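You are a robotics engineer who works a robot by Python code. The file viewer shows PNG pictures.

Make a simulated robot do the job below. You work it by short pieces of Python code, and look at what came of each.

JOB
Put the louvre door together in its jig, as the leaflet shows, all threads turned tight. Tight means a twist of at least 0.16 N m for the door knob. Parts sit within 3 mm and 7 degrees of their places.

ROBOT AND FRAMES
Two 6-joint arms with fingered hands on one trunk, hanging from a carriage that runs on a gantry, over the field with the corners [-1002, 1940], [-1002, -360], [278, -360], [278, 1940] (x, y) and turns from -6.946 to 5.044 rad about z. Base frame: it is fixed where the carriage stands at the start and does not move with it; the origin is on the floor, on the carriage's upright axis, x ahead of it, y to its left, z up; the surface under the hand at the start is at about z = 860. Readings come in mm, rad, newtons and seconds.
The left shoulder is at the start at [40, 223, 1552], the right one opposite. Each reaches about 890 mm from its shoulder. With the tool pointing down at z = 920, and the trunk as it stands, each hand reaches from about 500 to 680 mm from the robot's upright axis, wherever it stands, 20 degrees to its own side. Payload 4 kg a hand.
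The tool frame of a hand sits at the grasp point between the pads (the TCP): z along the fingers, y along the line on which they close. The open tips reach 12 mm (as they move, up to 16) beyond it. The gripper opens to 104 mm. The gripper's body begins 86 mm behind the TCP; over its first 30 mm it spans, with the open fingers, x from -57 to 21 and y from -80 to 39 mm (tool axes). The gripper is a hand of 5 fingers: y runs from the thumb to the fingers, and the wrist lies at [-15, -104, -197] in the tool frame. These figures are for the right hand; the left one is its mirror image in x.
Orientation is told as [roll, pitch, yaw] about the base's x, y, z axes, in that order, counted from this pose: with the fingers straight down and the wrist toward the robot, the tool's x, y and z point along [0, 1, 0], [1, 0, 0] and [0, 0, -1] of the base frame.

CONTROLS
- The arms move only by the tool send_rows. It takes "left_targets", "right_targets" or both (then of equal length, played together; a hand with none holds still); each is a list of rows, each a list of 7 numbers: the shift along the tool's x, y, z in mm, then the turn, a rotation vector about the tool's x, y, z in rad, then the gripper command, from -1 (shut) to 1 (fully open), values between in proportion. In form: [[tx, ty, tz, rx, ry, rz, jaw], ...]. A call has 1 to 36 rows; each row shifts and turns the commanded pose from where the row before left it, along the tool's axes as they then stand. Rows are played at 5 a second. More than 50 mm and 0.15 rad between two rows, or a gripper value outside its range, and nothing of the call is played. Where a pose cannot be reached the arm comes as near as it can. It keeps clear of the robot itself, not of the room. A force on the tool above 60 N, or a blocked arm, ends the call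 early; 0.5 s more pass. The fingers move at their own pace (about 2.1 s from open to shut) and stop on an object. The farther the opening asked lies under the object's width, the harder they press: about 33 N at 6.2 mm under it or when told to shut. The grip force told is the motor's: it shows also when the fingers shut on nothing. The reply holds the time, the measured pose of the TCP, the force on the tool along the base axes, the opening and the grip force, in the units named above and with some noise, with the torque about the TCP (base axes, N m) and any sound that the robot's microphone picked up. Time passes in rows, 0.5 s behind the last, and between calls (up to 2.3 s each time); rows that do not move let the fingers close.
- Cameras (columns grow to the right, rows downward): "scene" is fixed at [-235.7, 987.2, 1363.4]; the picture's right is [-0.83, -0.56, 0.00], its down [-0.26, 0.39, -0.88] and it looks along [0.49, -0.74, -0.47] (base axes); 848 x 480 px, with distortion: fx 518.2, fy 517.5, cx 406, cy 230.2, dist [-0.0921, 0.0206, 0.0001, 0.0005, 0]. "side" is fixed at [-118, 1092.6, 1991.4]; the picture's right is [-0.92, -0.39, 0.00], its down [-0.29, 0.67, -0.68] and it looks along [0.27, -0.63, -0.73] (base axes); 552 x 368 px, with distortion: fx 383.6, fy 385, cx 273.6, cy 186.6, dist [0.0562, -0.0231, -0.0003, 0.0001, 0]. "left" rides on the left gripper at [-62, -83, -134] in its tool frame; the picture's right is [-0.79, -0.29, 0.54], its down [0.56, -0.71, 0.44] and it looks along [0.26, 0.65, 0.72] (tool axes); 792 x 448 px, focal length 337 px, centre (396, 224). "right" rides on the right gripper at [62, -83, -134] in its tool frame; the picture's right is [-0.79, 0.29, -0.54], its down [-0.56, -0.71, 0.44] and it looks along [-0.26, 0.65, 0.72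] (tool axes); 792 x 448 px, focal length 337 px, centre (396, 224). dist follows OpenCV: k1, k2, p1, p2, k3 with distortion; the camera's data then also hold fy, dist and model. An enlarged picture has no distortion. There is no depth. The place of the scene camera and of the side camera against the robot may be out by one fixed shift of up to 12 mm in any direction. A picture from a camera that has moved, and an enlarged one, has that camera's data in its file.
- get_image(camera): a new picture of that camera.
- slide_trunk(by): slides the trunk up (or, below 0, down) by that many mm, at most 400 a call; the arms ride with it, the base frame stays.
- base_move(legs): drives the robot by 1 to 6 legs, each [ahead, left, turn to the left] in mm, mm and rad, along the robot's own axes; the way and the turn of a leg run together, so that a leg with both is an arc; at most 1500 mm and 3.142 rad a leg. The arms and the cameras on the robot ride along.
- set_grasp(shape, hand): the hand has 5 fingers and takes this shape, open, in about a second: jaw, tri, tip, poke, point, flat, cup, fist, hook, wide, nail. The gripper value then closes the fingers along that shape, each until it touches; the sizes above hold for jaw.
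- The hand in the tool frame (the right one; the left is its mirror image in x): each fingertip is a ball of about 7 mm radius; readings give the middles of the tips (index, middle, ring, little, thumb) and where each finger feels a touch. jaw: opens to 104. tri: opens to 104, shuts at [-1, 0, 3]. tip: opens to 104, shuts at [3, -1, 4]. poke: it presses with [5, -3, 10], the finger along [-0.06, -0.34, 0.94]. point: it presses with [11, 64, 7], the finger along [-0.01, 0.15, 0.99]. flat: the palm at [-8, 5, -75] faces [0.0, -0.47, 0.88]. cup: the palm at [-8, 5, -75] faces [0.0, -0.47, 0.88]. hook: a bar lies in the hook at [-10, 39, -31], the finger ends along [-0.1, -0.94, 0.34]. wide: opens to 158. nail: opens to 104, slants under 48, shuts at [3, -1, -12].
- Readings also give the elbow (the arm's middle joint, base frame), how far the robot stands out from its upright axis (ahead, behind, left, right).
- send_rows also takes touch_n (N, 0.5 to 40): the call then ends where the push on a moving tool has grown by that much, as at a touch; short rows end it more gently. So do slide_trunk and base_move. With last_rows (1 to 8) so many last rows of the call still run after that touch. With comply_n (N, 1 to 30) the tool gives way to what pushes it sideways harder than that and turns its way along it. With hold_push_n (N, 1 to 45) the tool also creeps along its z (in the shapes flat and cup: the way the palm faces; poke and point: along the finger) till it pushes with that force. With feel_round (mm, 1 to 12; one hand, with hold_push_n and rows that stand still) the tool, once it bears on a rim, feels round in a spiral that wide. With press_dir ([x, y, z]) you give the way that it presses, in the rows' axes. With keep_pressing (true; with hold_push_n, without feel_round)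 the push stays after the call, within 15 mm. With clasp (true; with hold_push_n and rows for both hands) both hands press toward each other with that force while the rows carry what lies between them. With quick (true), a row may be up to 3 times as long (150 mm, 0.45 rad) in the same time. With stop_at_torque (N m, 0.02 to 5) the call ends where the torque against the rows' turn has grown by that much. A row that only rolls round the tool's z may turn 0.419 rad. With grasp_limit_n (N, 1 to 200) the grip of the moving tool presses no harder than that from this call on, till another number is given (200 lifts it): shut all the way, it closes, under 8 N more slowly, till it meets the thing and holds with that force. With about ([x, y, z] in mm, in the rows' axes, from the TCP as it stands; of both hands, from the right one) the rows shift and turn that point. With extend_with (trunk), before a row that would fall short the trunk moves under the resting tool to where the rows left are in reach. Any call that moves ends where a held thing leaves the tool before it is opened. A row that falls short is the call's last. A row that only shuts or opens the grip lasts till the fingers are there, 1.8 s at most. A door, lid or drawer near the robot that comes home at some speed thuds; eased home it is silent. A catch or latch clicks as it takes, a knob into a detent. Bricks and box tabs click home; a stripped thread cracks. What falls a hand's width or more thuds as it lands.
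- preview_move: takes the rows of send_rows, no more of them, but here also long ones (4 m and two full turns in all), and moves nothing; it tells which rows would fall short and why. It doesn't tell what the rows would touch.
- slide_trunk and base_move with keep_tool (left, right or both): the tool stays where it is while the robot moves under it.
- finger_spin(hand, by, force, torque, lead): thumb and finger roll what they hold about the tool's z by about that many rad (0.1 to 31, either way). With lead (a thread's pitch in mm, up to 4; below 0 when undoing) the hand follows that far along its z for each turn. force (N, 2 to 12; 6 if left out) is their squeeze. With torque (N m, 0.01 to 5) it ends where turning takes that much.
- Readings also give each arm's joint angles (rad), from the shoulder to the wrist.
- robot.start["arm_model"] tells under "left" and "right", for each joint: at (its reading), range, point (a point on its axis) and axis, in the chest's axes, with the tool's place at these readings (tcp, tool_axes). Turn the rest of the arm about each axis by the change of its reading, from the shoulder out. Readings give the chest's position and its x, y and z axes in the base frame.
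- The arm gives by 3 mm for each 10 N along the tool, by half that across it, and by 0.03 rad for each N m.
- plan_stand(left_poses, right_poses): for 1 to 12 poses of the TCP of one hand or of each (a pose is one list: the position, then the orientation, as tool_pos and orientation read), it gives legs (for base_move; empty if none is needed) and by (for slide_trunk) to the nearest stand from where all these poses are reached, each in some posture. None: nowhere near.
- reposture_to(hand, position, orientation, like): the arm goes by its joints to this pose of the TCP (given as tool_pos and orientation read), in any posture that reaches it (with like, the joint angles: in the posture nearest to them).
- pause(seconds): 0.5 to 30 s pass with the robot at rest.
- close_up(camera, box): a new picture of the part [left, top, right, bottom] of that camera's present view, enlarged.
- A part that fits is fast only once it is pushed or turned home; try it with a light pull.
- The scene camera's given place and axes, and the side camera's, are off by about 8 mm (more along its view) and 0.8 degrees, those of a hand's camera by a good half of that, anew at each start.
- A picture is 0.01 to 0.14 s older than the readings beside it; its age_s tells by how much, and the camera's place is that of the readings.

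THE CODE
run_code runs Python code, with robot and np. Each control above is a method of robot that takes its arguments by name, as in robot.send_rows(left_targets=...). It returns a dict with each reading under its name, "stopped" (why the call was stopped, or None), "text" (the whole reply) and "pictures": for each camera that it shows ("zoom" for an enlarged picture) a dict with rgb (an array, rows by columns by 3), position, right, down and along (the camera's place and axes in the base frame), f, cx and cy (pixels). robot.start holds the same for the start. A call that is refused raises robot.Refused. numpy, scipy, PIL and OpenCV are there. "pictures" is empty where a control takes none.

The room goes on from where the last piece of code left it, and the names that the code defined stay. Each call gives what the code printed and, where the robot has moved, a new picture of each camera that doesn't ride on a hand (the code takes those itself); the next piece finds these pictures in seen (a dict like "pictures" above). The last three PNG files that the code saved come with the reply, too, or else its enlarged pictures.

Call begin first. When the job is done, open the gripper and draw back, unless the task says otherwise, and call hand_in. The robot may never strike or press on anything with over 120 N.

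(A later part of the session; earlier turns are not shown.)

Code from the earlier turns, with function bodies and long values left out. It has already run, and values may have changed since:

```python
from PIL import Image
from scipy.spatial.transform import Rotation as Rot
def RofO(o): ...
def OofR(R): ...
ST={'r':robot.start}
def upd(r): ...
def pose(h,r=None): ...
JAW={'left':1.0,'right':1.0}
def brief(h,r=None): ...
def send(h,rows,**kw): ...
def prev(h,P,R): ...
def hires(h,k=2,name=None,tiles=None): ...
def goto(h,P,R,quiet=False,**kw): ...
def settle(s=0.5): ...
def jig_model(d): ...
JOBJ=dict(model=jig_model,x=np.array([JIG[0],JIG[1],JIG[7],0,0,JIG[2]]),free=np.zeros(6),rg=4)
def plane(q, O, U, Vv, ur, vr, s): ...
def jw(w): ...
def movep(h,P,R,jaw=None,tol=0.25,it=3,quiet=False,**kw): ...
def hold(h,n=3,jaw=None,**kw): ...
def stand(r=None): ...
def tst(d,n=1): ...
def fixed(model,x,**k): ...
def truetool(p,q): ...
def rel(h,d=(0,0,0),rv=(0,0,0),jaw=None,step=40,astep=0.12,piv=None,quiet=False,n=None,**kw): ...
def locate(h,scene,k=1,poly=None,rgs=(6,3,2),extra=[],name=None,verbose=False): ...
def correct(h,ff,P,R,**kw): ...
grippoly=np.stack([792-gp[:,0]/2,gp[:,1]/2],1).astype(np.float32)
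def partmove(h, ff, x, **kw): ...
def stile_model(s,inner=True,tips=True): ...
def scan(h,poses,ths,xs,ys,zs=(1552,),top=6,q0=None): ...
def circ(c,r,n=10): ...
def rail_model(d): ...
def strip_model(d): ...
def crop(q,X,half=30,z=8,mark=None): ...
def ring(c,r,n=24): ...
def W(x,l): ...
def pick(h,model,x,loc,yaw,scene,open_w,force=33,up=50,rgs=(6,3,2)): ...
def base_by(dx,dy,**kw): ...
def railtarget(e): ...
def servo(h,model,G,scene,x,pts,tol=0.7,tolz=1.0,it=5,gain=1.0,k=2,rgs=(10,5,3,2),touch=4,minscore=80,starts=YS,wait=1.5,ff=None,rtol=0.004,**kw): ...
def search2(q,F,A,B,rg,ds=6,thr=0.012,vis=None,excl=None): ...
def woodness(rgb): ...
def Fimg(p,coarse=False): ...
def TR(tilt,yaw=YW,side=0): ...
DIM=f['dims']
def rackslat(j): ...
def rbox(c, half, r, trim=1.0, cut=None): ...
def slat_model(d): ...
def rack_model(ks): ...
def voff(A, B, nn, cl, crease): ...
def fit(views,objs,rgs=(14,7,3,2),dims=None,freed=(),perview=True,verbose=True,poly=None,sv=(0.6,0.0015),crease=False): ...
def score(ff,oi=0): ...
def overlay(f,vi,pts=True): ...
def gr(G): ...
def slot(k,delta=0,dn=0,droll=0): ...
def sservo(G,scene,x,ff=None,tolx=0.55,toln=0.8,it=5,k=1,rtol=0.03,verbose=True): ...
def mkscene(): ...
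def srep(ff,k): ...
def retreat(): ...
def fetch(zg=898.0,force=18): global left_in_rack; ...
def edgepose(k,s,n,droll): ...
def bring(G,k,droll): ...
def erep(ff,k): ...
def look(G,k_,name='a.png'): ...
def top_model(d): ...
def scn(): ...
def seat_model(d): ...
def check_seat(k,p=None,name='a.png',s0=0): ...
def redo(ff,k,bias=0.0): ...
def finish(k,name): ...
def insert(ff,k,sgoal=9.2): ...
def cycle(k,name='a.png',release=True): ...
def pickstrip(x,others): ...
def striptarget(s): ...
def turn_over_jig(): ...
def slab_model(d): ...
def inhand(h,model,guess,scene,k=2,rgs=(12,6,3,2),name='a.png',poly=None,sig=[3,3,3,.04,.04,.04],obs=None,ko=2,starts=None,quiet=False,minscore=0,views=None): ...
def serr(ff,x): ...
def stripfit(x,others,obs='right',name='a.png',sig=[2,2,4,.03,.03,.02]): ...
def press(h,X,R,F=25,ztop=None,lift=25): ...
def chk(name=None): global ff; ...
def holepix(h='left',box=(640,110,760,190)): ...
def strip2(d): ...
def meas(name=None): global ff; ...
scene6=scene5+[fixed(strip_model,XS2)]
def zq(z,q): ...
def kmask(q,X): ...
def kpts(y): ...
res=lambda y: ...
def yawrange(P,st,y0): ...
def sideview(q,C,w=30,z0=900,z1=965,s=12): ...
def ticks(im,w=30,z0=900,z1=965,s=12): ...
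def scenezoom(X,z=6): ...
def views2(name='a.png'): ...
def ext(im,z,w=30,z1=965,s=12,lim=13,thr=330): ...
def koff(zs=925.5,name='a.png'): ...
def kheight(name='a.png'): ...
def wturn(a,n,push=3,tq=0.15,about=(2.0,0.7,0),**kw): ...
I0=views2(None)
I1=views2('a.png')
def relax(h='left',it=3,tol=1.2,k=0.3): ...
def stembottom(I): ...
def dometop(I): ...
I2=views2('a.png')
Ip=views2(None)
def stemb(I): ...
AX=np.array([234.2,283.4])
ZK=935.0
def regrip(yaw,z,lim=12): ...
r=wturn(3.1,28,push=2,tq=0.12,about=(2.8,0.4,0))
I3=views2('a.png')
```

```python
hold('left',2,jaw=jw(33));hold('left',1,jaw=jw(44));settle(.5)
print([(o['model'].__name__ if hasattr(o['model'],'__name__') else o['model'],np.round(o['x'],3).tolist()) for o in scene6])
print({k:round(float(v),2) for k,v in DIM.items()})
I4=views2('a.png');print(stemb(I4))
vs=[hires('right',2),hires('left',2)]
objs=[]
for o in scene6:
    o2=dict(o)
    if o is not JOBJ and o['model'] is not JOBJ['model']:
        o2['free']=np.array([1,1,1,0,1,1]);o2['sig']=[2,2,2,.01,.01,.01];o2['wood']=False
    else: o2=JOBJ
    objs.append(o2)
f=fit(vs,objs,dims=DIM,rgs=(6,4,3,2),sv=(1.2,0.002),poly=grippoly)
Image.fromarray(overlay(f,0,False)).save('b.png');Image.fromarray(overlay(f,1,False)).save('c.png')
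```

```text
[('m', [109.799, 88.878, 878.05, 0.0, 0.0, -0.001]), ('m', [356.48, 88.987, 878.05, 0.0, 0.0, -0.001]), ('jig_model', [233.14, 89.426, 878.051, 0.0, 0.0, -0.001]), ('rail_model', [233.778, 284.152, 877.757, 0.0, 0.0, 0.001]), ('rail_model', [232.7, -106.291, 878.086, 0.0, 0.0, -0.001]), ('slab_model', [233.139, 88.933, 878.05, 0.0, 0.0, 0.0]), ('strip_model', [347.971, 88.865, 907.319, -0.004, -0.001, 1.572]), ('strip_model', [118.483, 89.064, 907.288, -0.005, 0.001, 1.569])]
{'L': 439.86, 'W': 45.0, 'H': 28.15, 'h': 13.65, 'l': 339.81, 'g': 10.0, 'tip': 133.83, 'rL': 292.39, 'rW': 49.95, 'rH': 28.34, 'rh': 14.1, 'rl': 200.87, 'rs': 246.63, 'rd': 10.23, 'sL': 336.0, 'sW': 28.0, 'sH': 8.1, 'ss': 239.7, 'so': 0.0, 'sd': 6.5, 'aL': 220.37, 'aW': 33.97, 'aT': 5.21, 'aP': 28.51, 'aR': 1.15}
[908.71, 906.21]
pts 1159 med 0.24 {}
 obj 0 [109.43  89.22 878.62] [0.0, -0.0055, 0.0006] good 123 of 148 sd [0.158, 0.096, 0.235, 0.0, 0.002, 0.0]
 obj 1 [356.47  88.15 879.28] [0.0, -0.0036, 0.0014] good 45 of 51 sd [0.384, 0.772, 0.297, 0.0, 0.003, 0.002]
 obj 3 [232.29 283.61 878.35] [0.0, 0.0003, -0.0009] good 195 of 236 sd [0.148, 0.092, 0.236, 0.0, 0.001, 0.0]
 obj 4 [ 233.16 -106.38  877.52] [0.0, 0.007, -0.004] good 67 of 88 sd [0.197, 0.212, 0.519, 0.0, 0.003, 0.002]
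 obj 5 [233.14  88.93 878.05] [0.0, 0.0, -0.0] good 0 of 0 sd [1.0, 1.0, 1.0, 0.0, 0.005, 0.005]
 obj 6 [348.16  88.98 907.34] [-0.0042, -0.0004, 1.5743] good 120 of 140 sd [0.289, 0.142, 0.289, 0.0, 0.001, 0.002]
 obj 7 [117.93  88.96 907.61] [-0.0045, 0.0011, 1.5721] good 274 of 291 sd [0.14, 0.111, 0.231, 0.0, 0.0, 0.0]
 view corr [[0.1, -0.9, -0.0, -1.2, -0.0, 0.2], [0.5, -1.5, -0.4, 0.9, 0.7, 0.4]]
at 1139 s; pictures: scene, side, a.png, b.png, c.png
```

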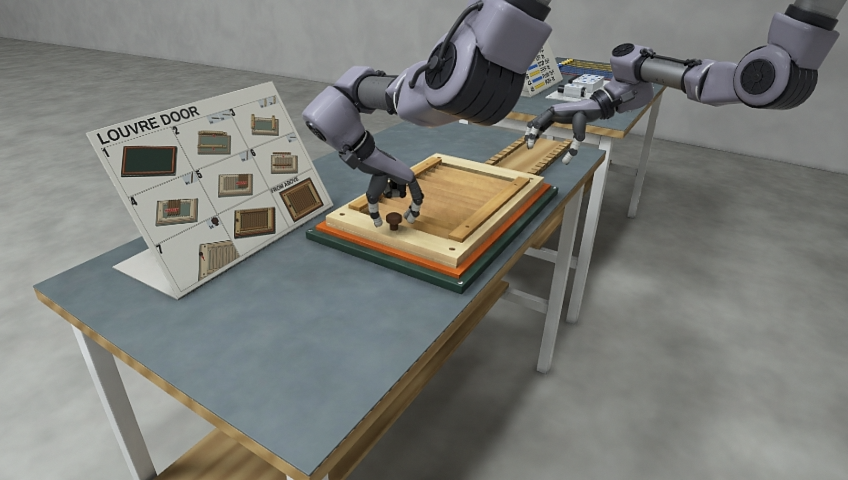

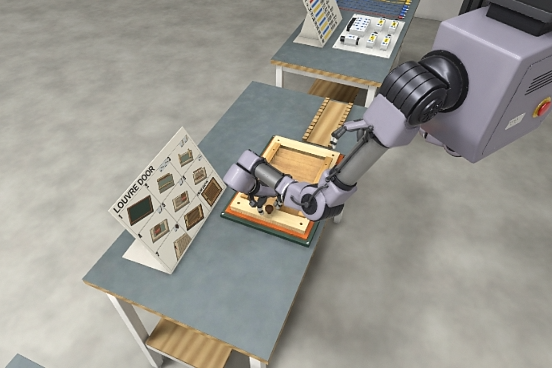

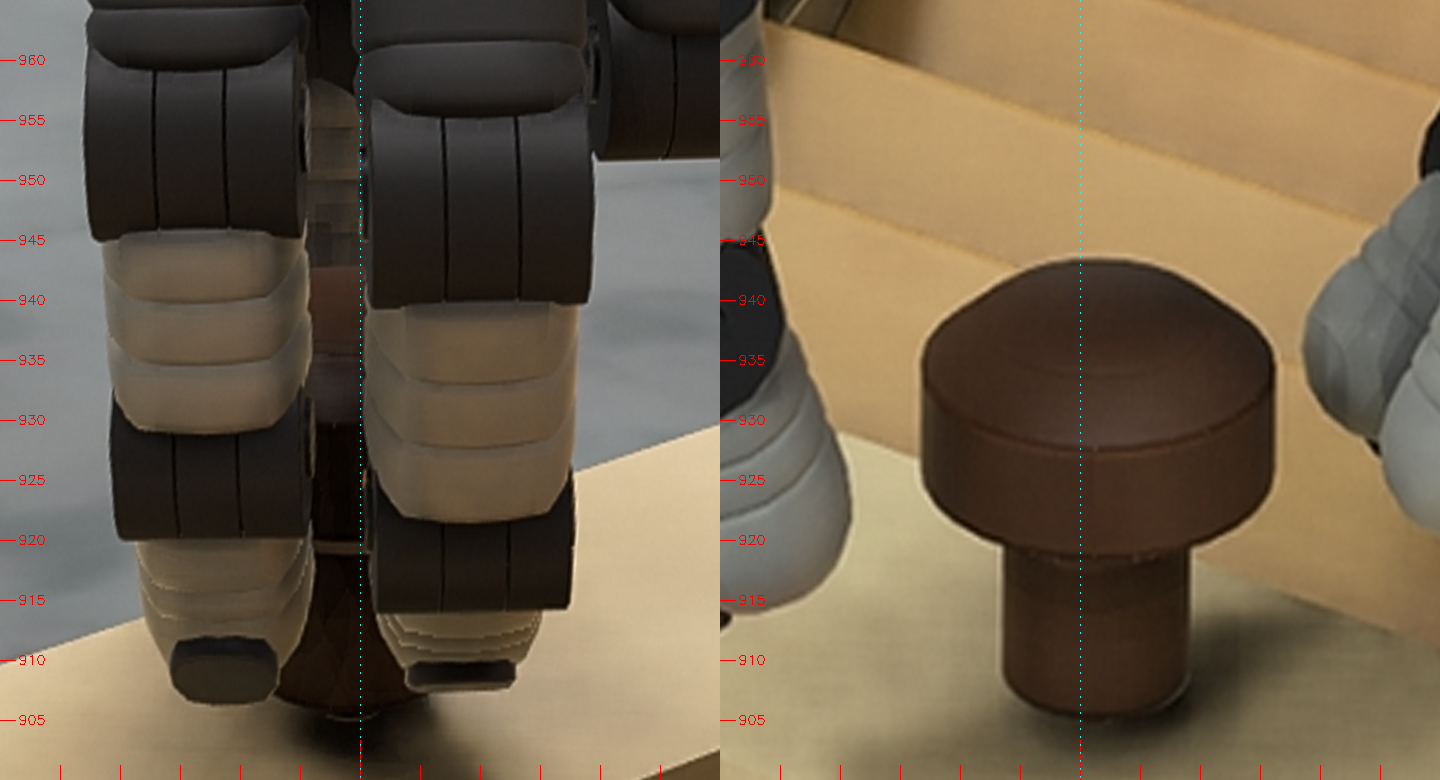

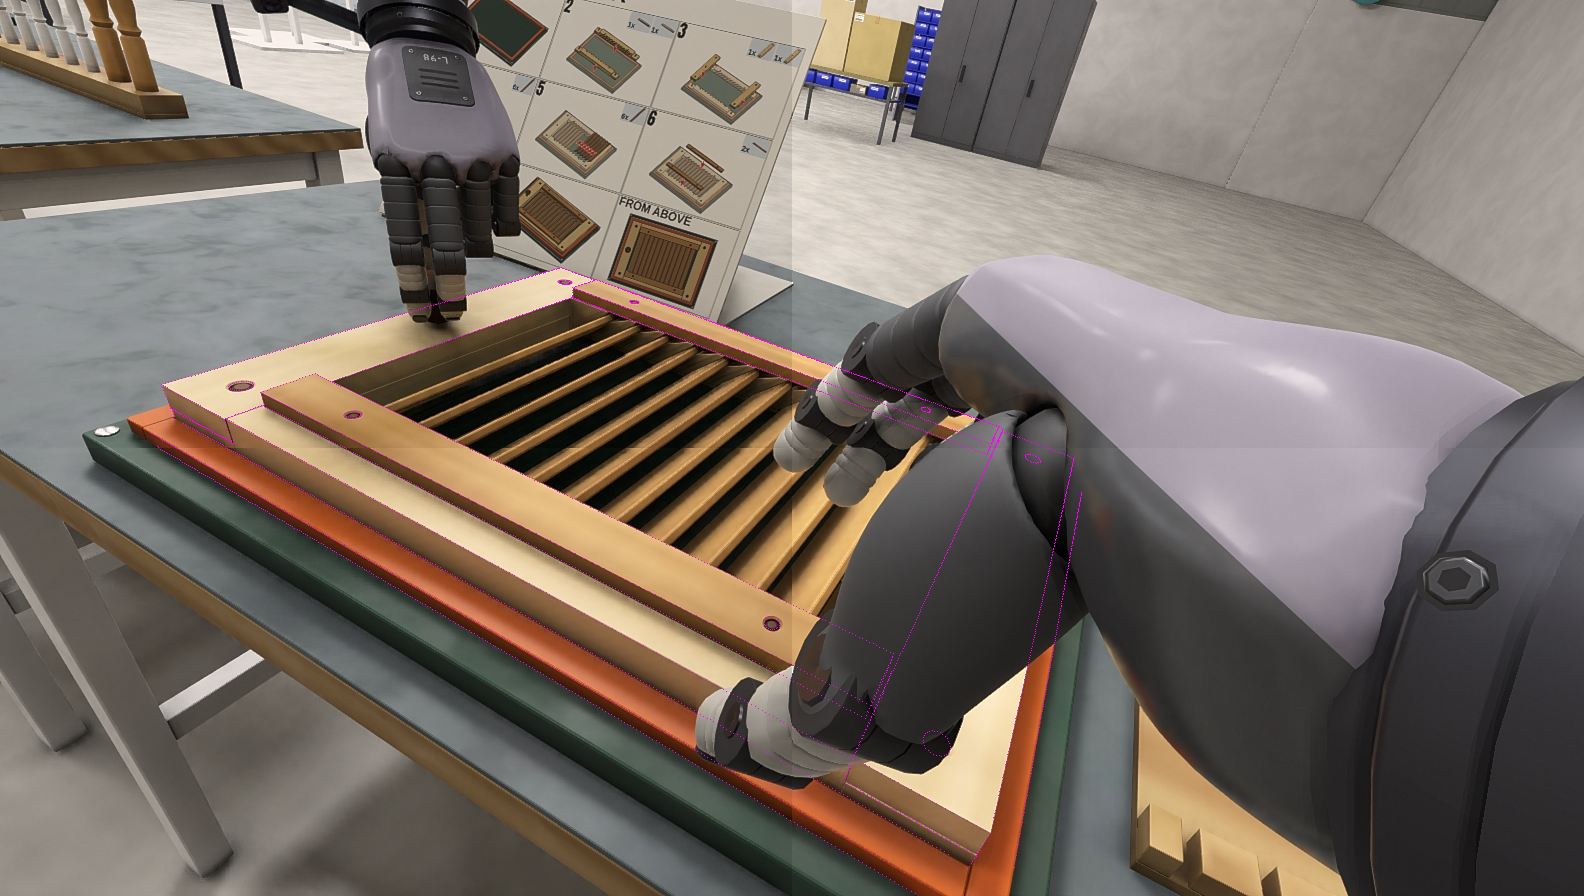

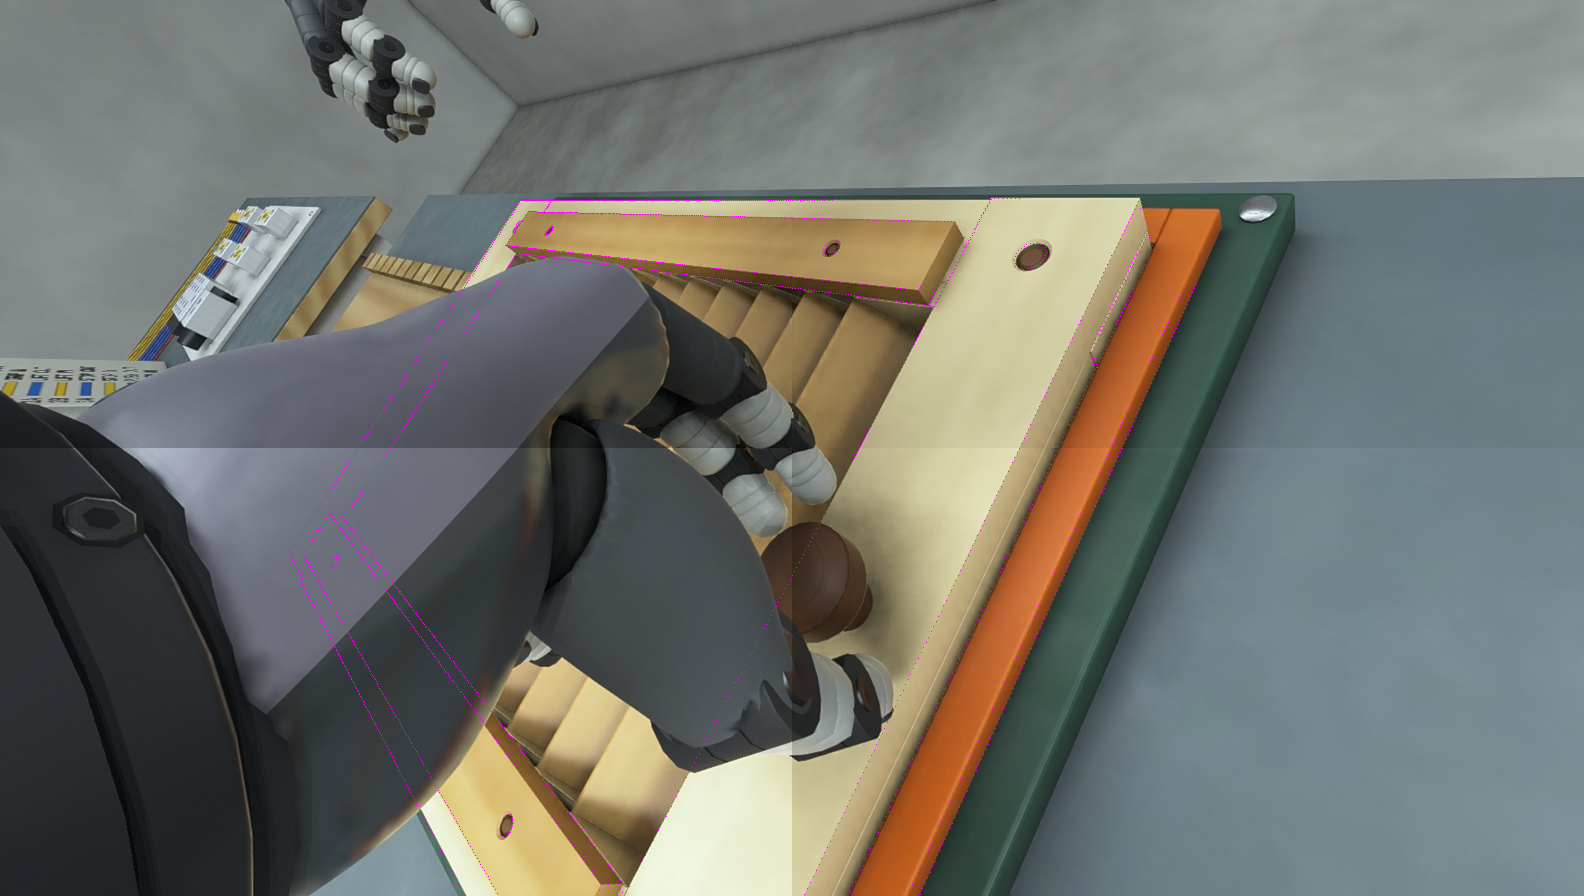

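```python
AX=np.array([234.0,283.6]);ims=[]
for i in range(4):
    z=pose('left')[0][2];ZK=max(931.0,z+0.3)
    assert regrip(0.9,ZK);print(ST['r'].get('left_touch'))
    r=wturn(3.1,28,push=2,tq=0.11,about=(2.8,0.4,0));I3=views2(None);print(stemb(I3));ims.append(np.hstack([ticks(I3[0]),ticks(I3[1])])[::2,::2])
    if r['stopped']: print(r['text']);break
Image.fromarray(np.vstack(ims)).save('a.png')
```

```text
F [ 1.   1.  -0.1] T [-0.02, 0.0, 0.0]
[[-3.6, 11.0, 2.8], [8.5, 14.5, 3.4], None, None, [0.5, -14.7, 2.2]]
L t=1155 pos [229.9 285.5 932.8] ori [ 0.006  0.001 -2.2  ] F [-0.3  0.8  0.4] T [-0.03  0.03  0.06] w 25.7 g 11.9 stop: None []
[905.79, 906.12]
F [0.2 0.2 0.3] T [0.0, -0.03, 0.0]
[[-5.1, 11.6, 4.1], [9.9, 12.9, 3.5], None, None, [0.8, -14.7, 2.6]]
L t=1172 pos [231.1 286.4 930.5] ori [-0.006 -0.006 -2.199] F [-3.4  0.1  2.3] T [0.01 0.04 0.  ] w 22.1 g 12.1 stop: None []
[908.92, 905.46]
F [ 0.7 -0.1  0.3] T [-0.02, 0.01, -0.03]
[[-4.1, 12.3, 3.8], [8.8, 12.8, 4.0], None, None, [1.4, -16.4, 3.2]]
L t=1189 pos [230.4 287.7 930.6] ori [ 0.004  0.    -2.198] F [-4.1 -0.2  2.5] T [-0.05  0.02  0.02] w 21.5 g 12.0 stop: None []
[908.75, 904.96]
F [0.3 0.  0.2] T [0.0, -0.01, 0.02]
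[[-4.1, 11.1, 2.6], [8.3, 14.1, 2.9], None, None, [1.5, -15.6, 3.5]]
L t=1207 pos [229.7 287.1 931.5] ori [-0.008  0.003 -2.197] F [-8.   2.8  2.7] T [-0.06  0.05  0.01] w 22.8 g 11.6 stop: None []
[908.83, 904.46]
at 1207 s; pictures: scene, side, a.png
```

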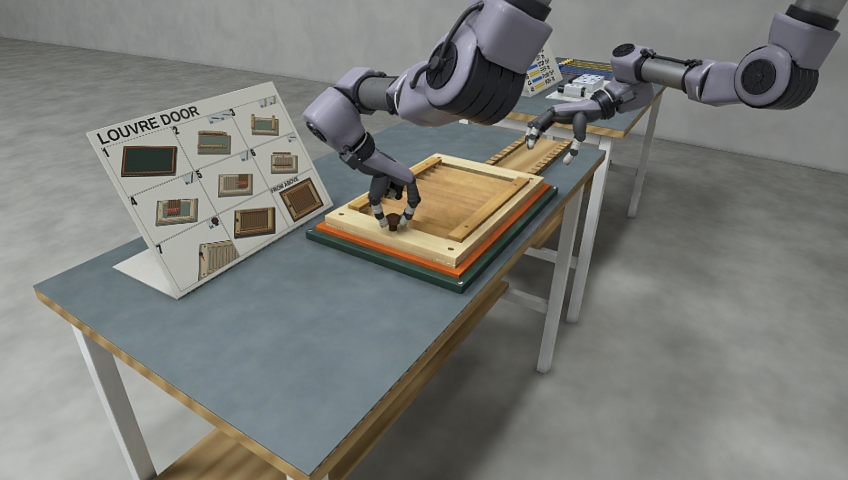

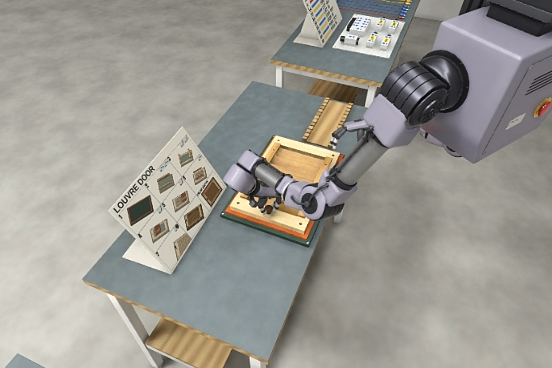

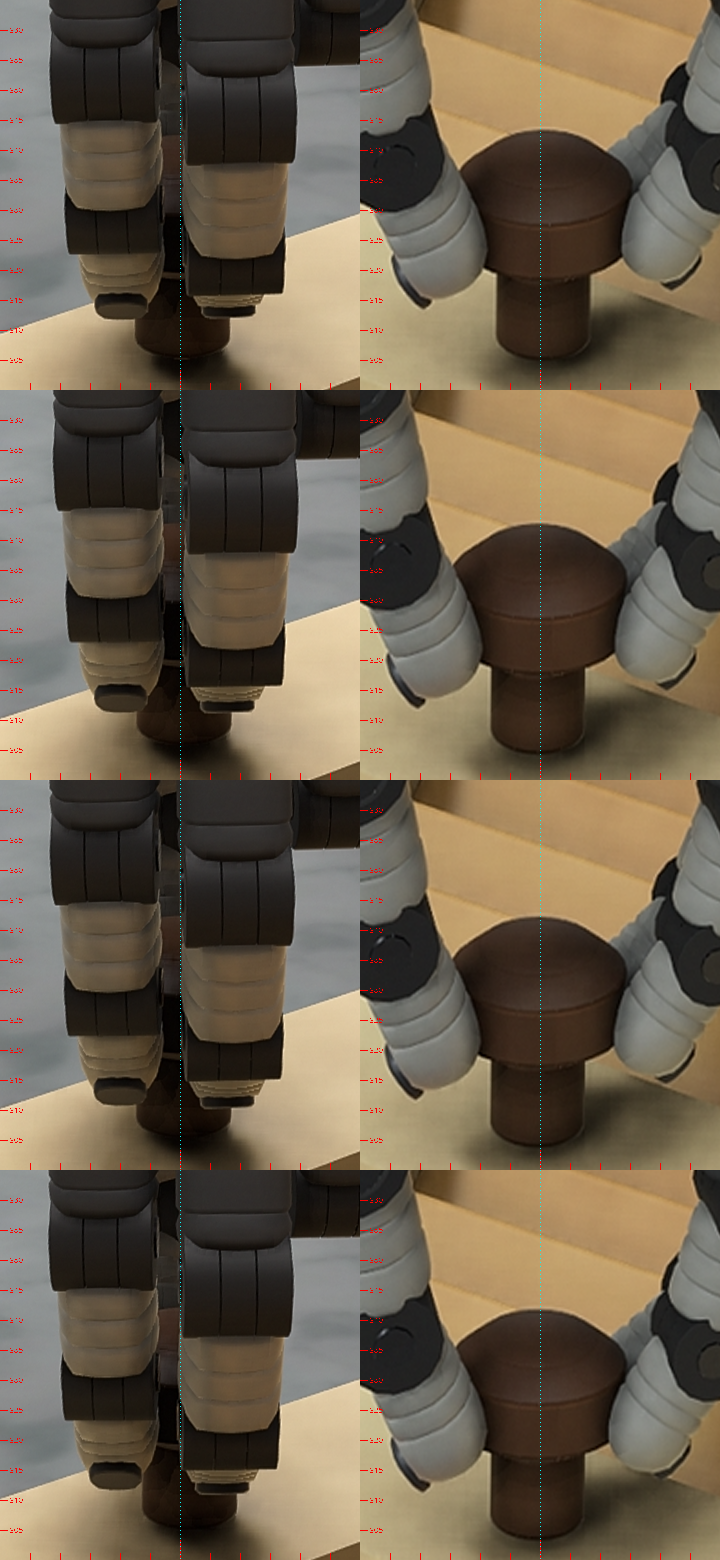

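```python
def mtorque(n=6):
    T=[];F=[]
    for i in range(n): settle(.5);T.append(ST['r']['left_ft_torque']);F.append(ST['r']['left_mean force'])
    T=np.mean(T,0);F=np.mean(F,0);P,R=pose('left');a=R@np.array([2.6,0.3,0]);tz=T[2]-np.cross(a,F)[2]
    print('torque about knob %.3f'%tz,'F',F.round(1),'yaw',OofR(R)[2].round(3),'grip',ST['r']['left_grasp_force']);return tz
done=False
for i in range(3):
    assert regrip(0.9,931.5,lim=20);print(ST['r'].get('left_touch'),ST['r']['left_grasp_force'])
    for j in range(3):
        r=wturn(1.0,16,push=2,tq=0.11,about=(2.3,0.3,0))
        if r['stopped']: done=True;break
        relax(it=2,tol=2)
    I3=views2('a.png');print(stemb(I3))
    if done: print(r['text'][-400:]);mtorque();break
```

```text
F [ 2.  -1.4  0.2] T [0.01, 0.01, 0.04]
[[-3.1, 6.2, 3.0], [9.8, 13.7, 4.8], None, None, [1.8, -13.5, 2.1]] 19.7
L t=1224 pos [241.4 271.9 932.4] ori [-0.006 -0.007 -0.095] F [  1.  -10.8   3.5] T [-0.09  0.02  0.07] w 4.1 g 20.5 stop: None []
F [ 2.6 -8.4  2.9] T [-0.06, 0.05, -0.01]
L t=1231 pos [239.7 265.5 931.5] ori [ 0.    -0.011 -1.094] F [ -0.4 -15.9   1.1] T [0.09 0.01 0.05] w 0.0 g 20.2 stop: None []
F [ -0.6 -12.    4.4] T [0.06, 0.01, 0.0]
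L t=1236 pos [239.3 265.8 933.1] ori [ 0.008 -0.006 -1.675] F [ 1.  -4.1  1.7] T [ 0.03 -0.01 -0.02] w 0.0 g 20.1 stop: stopped in row 11 (left hand): the held thing left the tool; the commanded pose is now the measured one []
[907.42, 905.0]
ut the tool's z of: [1.745, -4.014]
trunk travel left (down, up): [-725.0, 75.0]
robot x, y, heading: [-279.7, 217.7, -0.593]
stands out: [514.0, 94.0, 486.0, 285.0]
chest position: [-279.7, 218.7, 1551.6]
chest axes: [[0.8257, -0.5641, 0.0006], [0.5641, 0.8257, -0.0004], [-0.0003, 0.0007, 1.0]]
stopped in row 11 (left hand): the held thing left the tool; the commanded pose is now the measured one
torque about knob 8.536 F [ 1.2 -3.6  1.5] yaw -1.678 grip 19.4
at 1239 s; pictures: scene, side, a.png
```

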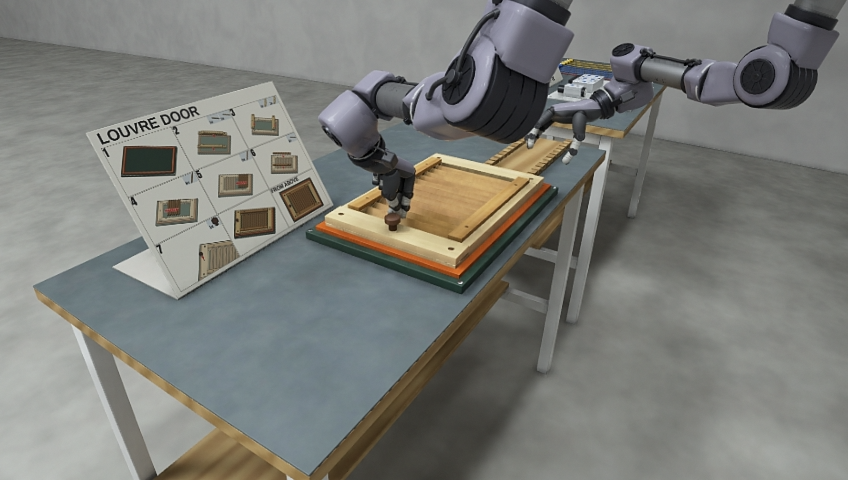

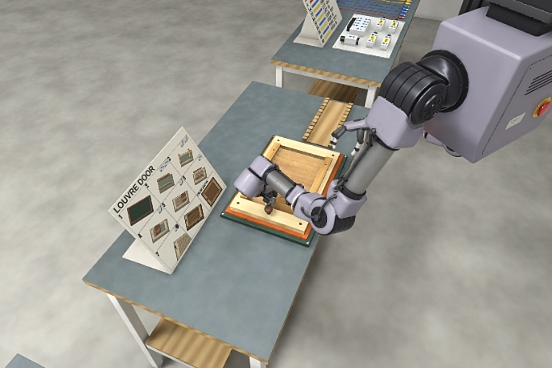

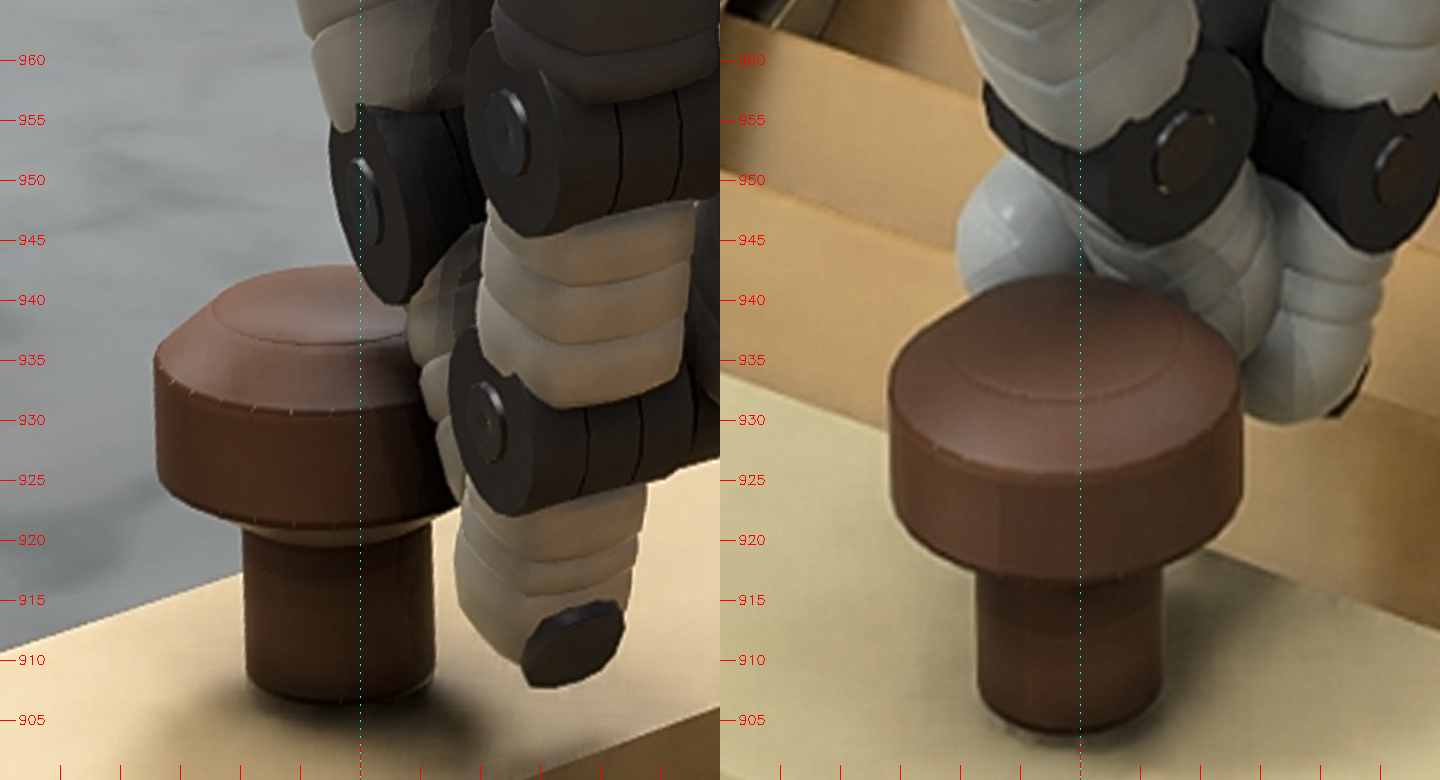

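```python
rel('left',[2,-12,0],step=2);rel('left',[0,0,50],step=8)
hold('left',1,jaw=jw(46),grasp_limit_n=10);settle(1)
I4=views2('a.png');print(stemb(I4))
def allfit(vs,rgs=(6,4,3,2)):
    objs=[]
    for o in scene6:
        o2=dict(o)
        if o['model'] is JOBJ['model']: o2=JOBJ
        elif o['model'].__name__!='slab_model':
            o2['free']=np.array([1,1,1,1,1,1]);o2['sig']=[2,2,2,.02,.01,.01];o2['wood']=False
        objs.append(o2)
    return fit(vs,objs,dims=DIM,rgs=rgs,sv=(1.2,0.002),poly=grippoly)
f=allfit([hires('right',2),hires('left',2)])
Image.fromarray(overlay(f,0,False)).save('b.png');Image.fromarray(overlay(f,1,False)).save('c.png')
```

```text
L t=1241 pos [239.  255.7 931.4] ori [ 0.004 -0.003 -1.675] F [-0.3  0.2 -0.2] T [-0.03 -0.01 -0.01] w 0.0 g 19.3 stop: None []
L t=1243 pos [240.4 256.1 982.5] ori [ 0.004 -0.003 -1.675] F [ 0.2 -0.7 -0.8] T [ 0.08 -0.02 -0.02] w 0.0 g 20.3 stop: None []
[906.92, 905.12]
pts 1294 med 0.24 {}
 obj 0 [110.22  90.08 878.36] [0.0024, -0.0088, -0.0012] good 151 of 166 sd [0.078, 0.045, 0.076, 0.0, 0.003, 0.0]
 obj 1 [356.71  89.81 877.84] [0.0062, 0.0056, -0.0002] good 40 of 43 sd [0.419, 0.228, 0.387, 0.003, 0.003, 0.003]
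 obj 3 [233.72 284.27 879.62] [-0.0319, -0.0001, -0.0007] good 240 of 286 sd [0.045, 0.053, 0.123, 0.001, 0.001, 0.0]
 obj 4 [ 233.55 -105.66  878.38] [-0.0042, -0.0021, -0.001] good 117 of 142 sd [0.075, 0.231, 0.191, 0.002, 0.001, 0.002]
 obj 6 [348.38  89.91 907.51] [-0.0098, -0.0002, 1.5706] good 116 of 125 sd [0.433, 0.08, 0.281, 0.004, 0.002, 0.003]
 obj 7 [118.56  90.15 907.47] [-0.0057, -0.0005, 1.5705] good 277 of 304 sd [0.043, 0.063, 0.065, 0.003, 0.0, 0.0]
 view corr [[-0.5, -0.8, 0.5, -1.4, 0.2, 1.1], [0.7, -0.3, -0.7, 0.4, -0.6, -0.0]]
at 1245 s; pictures: scene, side, a.png, b.png, c.png
```

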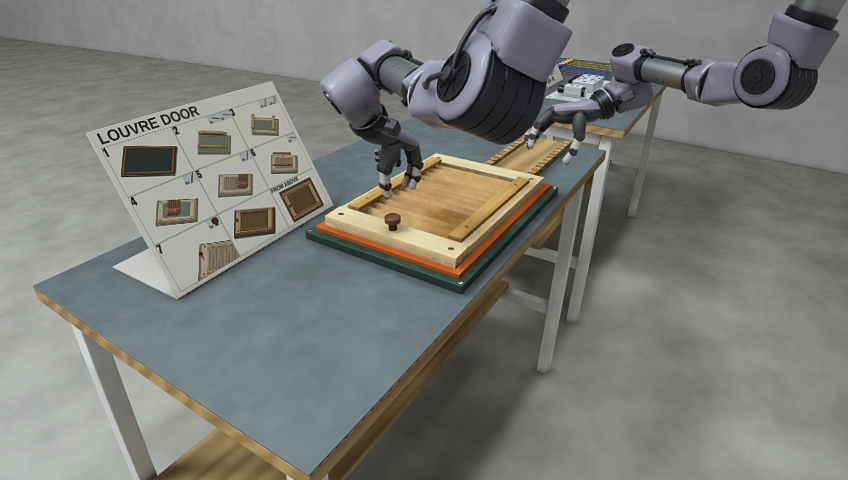

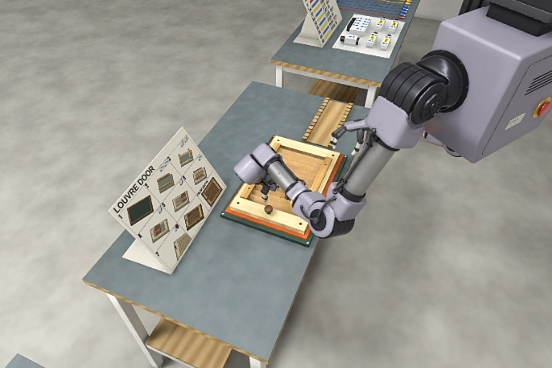

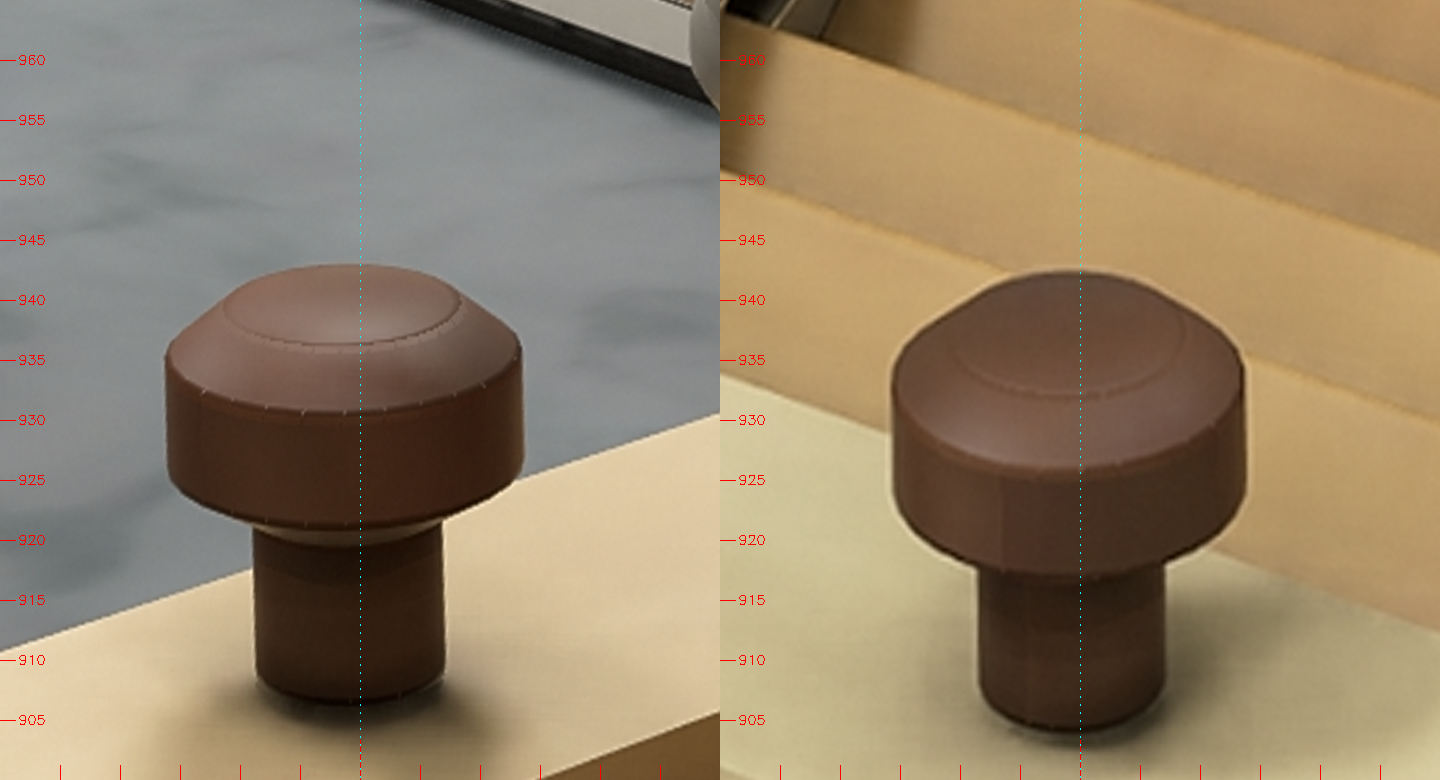

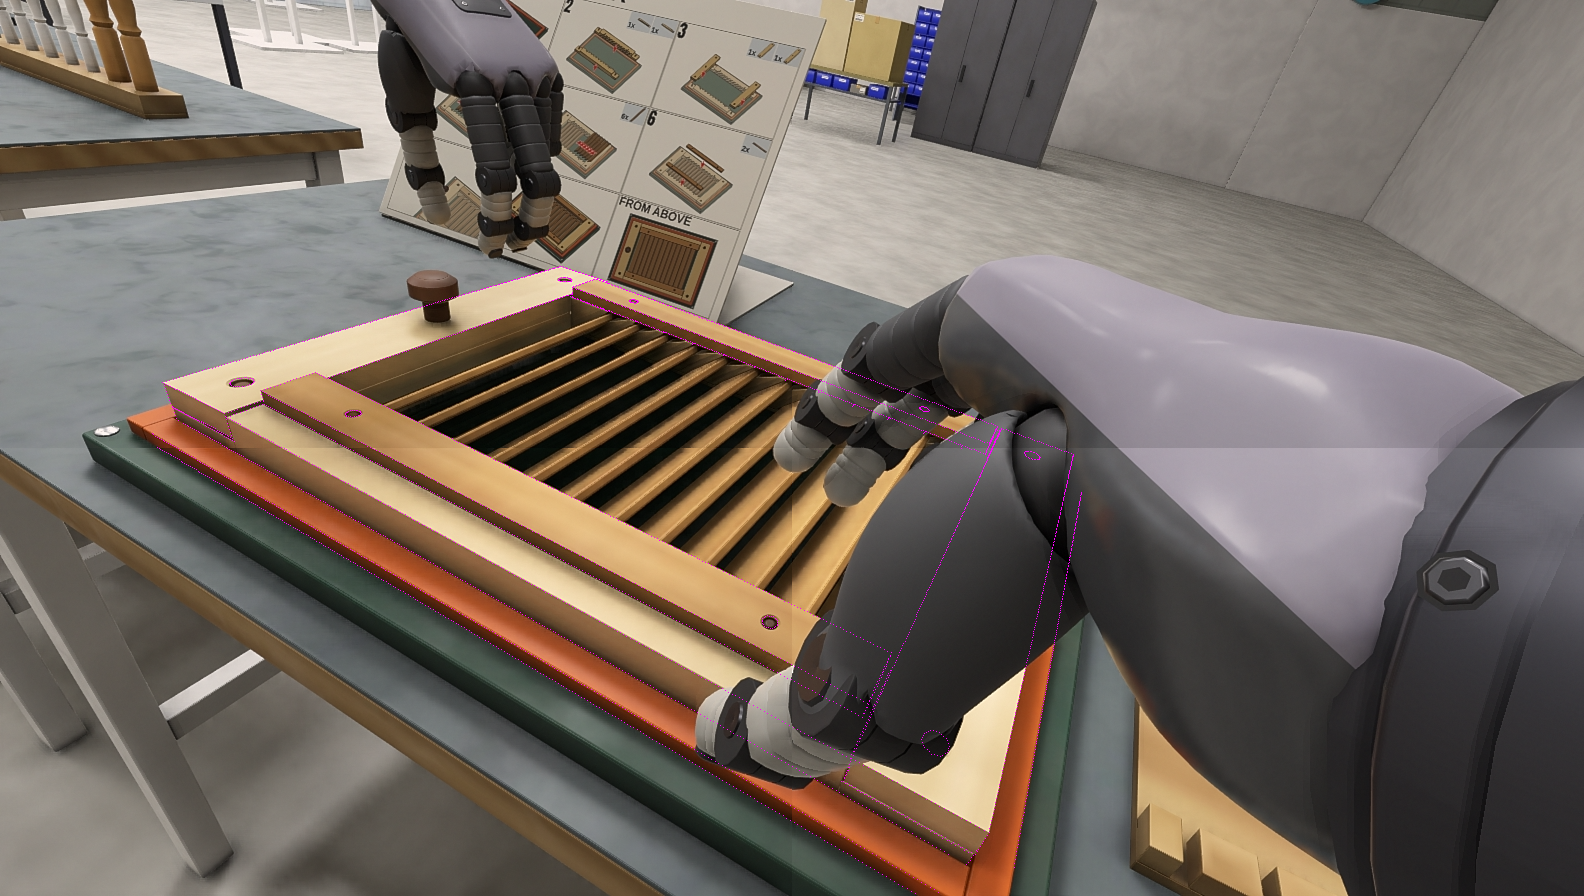

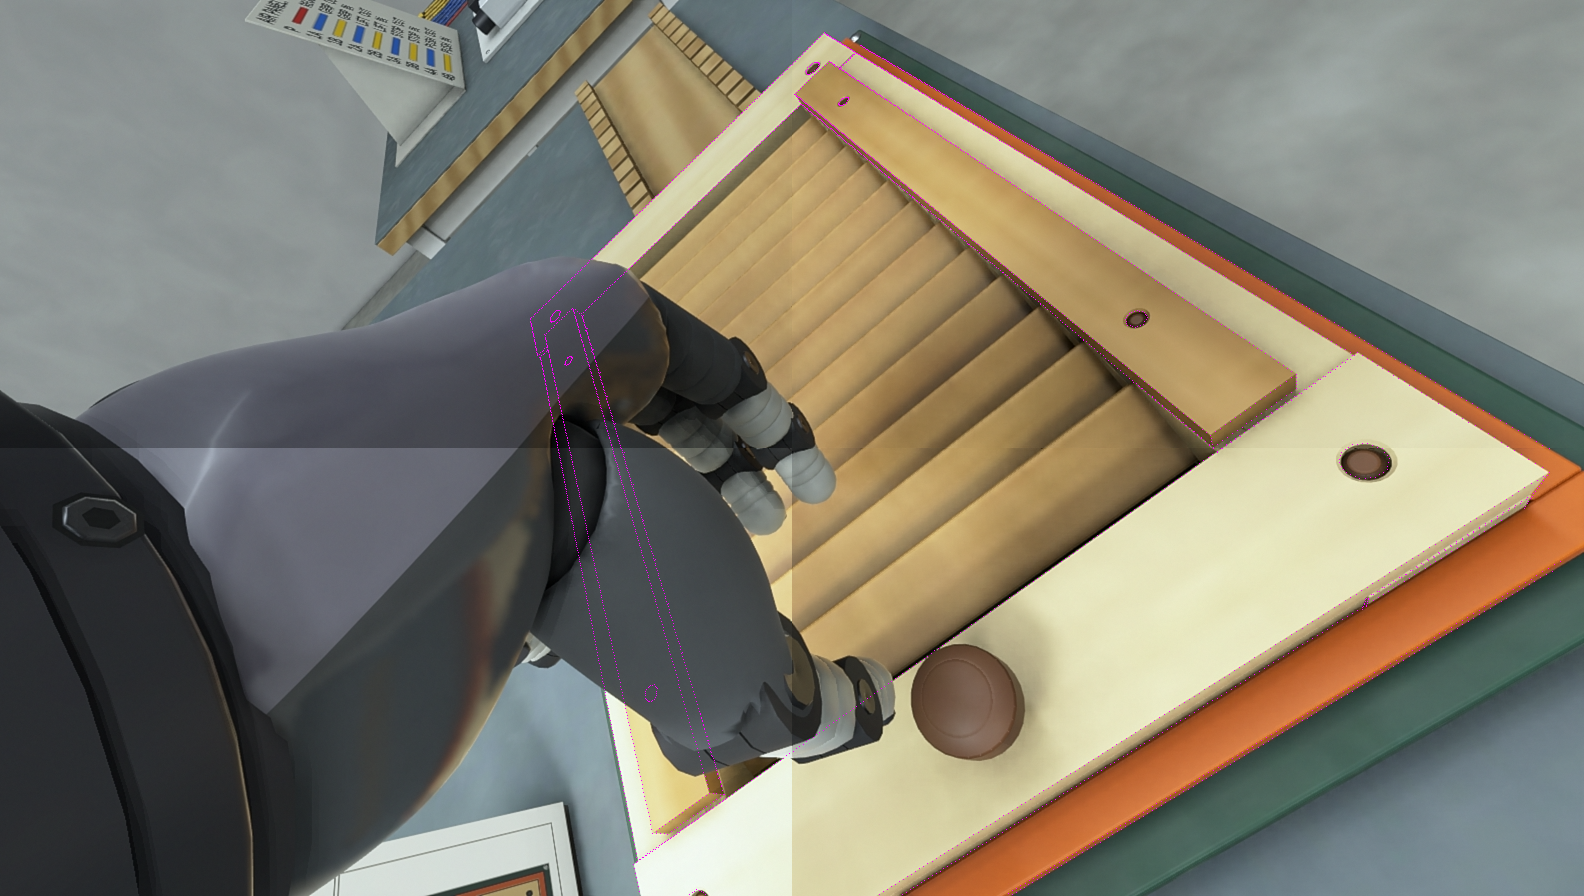

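```python
goto('left',[240,256,1000],RofO([0,0,-0.3]),jaw=-1,astep=0.1)
hold('left',1,jaw=-1,grasp_limit_n=20)
Rq=RofO([0,0,-0.3])
for x in(118,348):
    print(prev('left',[x,276,965],Rq).split('\n')[0])
for x in(118,348,118):
    assert goto('left',[x,276,985],Rq,quiet=True) is not None
    press('left',[x,276,909],Rq,22,lift=50)
goto('left',[240,256,1000],RofO([0,0,-1.4]),jaw=jw(46),astep=0.1);settle(1)
f=allfit([hires('right',2),hires('left',2)])
Image.fromarray(overlay(f,0,False)).save('b.png');I4=views2('a.png');print(stemb(I4))
```

```text
L t=1249 pos [239.3 255.3 999. ] ori [-0.002 -0.001 -0.302] F [1.  0.5 0.3] T [ 0.    0.02 -0.01] w 0.2 g 10.0 stop: None []
every row is in reach
every row is in reach
touch z 919.7 
L t=1261 pos [118.8 276.  918.5] ori [-0.003 -0.003 -0.302] F [-0.8 -0.4  1.7] T [-0.03  0.   -0.02] w 0.2 g 19.4 stop: stopped in row 17 (left hand): the force on the tool changed by as much as was asked; the commanded pose now lies on the row's line, as far along as the tool got []
 sound None 
L t=1262 pos [118.6 276.4 918.5] ori [-0.003 -0.005 -0.302] F [ 0.39 -0.92  2.18] T [-0.05  0.01 -0.02] w 0.2 g 19.5 stop: None []
touch z 919.0 
L t=1276 pos [349.  276.1 918.5] ori [-0.005 -0.009 -0.305] F [ 0.  -0.6  1.4] T [-0.06  0.01  0.01] w 0.2 g 20.1 stop: stopped in row 17 (left hand): the force on the tool changed by as much as was asked; the commanded pose now lies on the row's line, as far along as the tool got []
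 sound None 
L t=1277 pos [348.9 276.  918.4] ori [ 0.    -0.004 -0.297] F [ 0.05 -0.44  1.8 ] T [-0.02  0.    0.  ] w 0.2 g 20.2 stop: None []
touch z 918.6 
L t=1291 pos [119.3 275.6 918.6] ori [-0.005 -0.006 -0.301] F [ 1.2 -0.4  2.1] T [ 0.   -0.02  0.01] w 0.2 g 19.9 stop: stopped in row 16 (left hand): the force on the tool changed by as much as was asked; the commanded pose now lies on the row's line, as far along as the tool got []
 sound None 
L t=1292 pos [119.1 276.  918.6] ori [-0.001  0.    -0.302] F [ 0.26 -0.47  1.87] T [-0.09  0.   -0.01] w 0.2 g 19.8 stop: None []
L t=1297 pos [240.8 256.9 999.7] ori [ 0.    -0.006 -1.402] F [ 0.6 -0.1 -0.1] T [0.02 0.01 0.02] w 42.8 g 0.0 stop: None []
pts 1317 med 0.23 {}
 obj 0 [109.81  89.37 877.85] [-0.0, 0.0062, -0.0007] good 142 of 156 sd [0.089, 0.037, 0.08, 0.0, 0.003, 0.0]
 obj 1 [357.65  89.1  878.2 ] [0.0008, 0.002, -0.0044] good 32 of 35 sd [0.325, 0.083, 0.251, 0.002, 0.005, 0.002]
 obj 3 [233.97 284.19 878.04] [-0.0113, -0.0037, -0.0005] good 268 of 313 sd [0.044, 0.033, 0.126, 0.001, 0.001, 0.0]
 obj 4 [ 233.24 -105.42  878.35] [-0.0026, 0.0005, -0.0002] good 125 of 151 sd [0.11, 0.183, 0.2, 0.002, 0.001, 0.001]
 obj 6 [348.72  90.15 907.43] [-0.0103, 0.0011, 1.5683] good 136 of 145 sd [0.178, 0.325, 0.182, 0.004, 0.001, 0.002]
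 obj 7 [118.59  89.74 907.22] [-0.0044, 0.0005, 1.5705] good 262 of 275 sd [0.043, 0.054, 0.068, 0.003, 0.0, 0.0]
 view corr [[-1.0, -0.3, 0.8, -0.1, 1.6, -0.2], [-1.1, -0.6, -0.4, -0.4, 2.6, 1.6]]
[905.25, 904.38]
at 1298 s; pictures: scene, side, b.png, a.png
```

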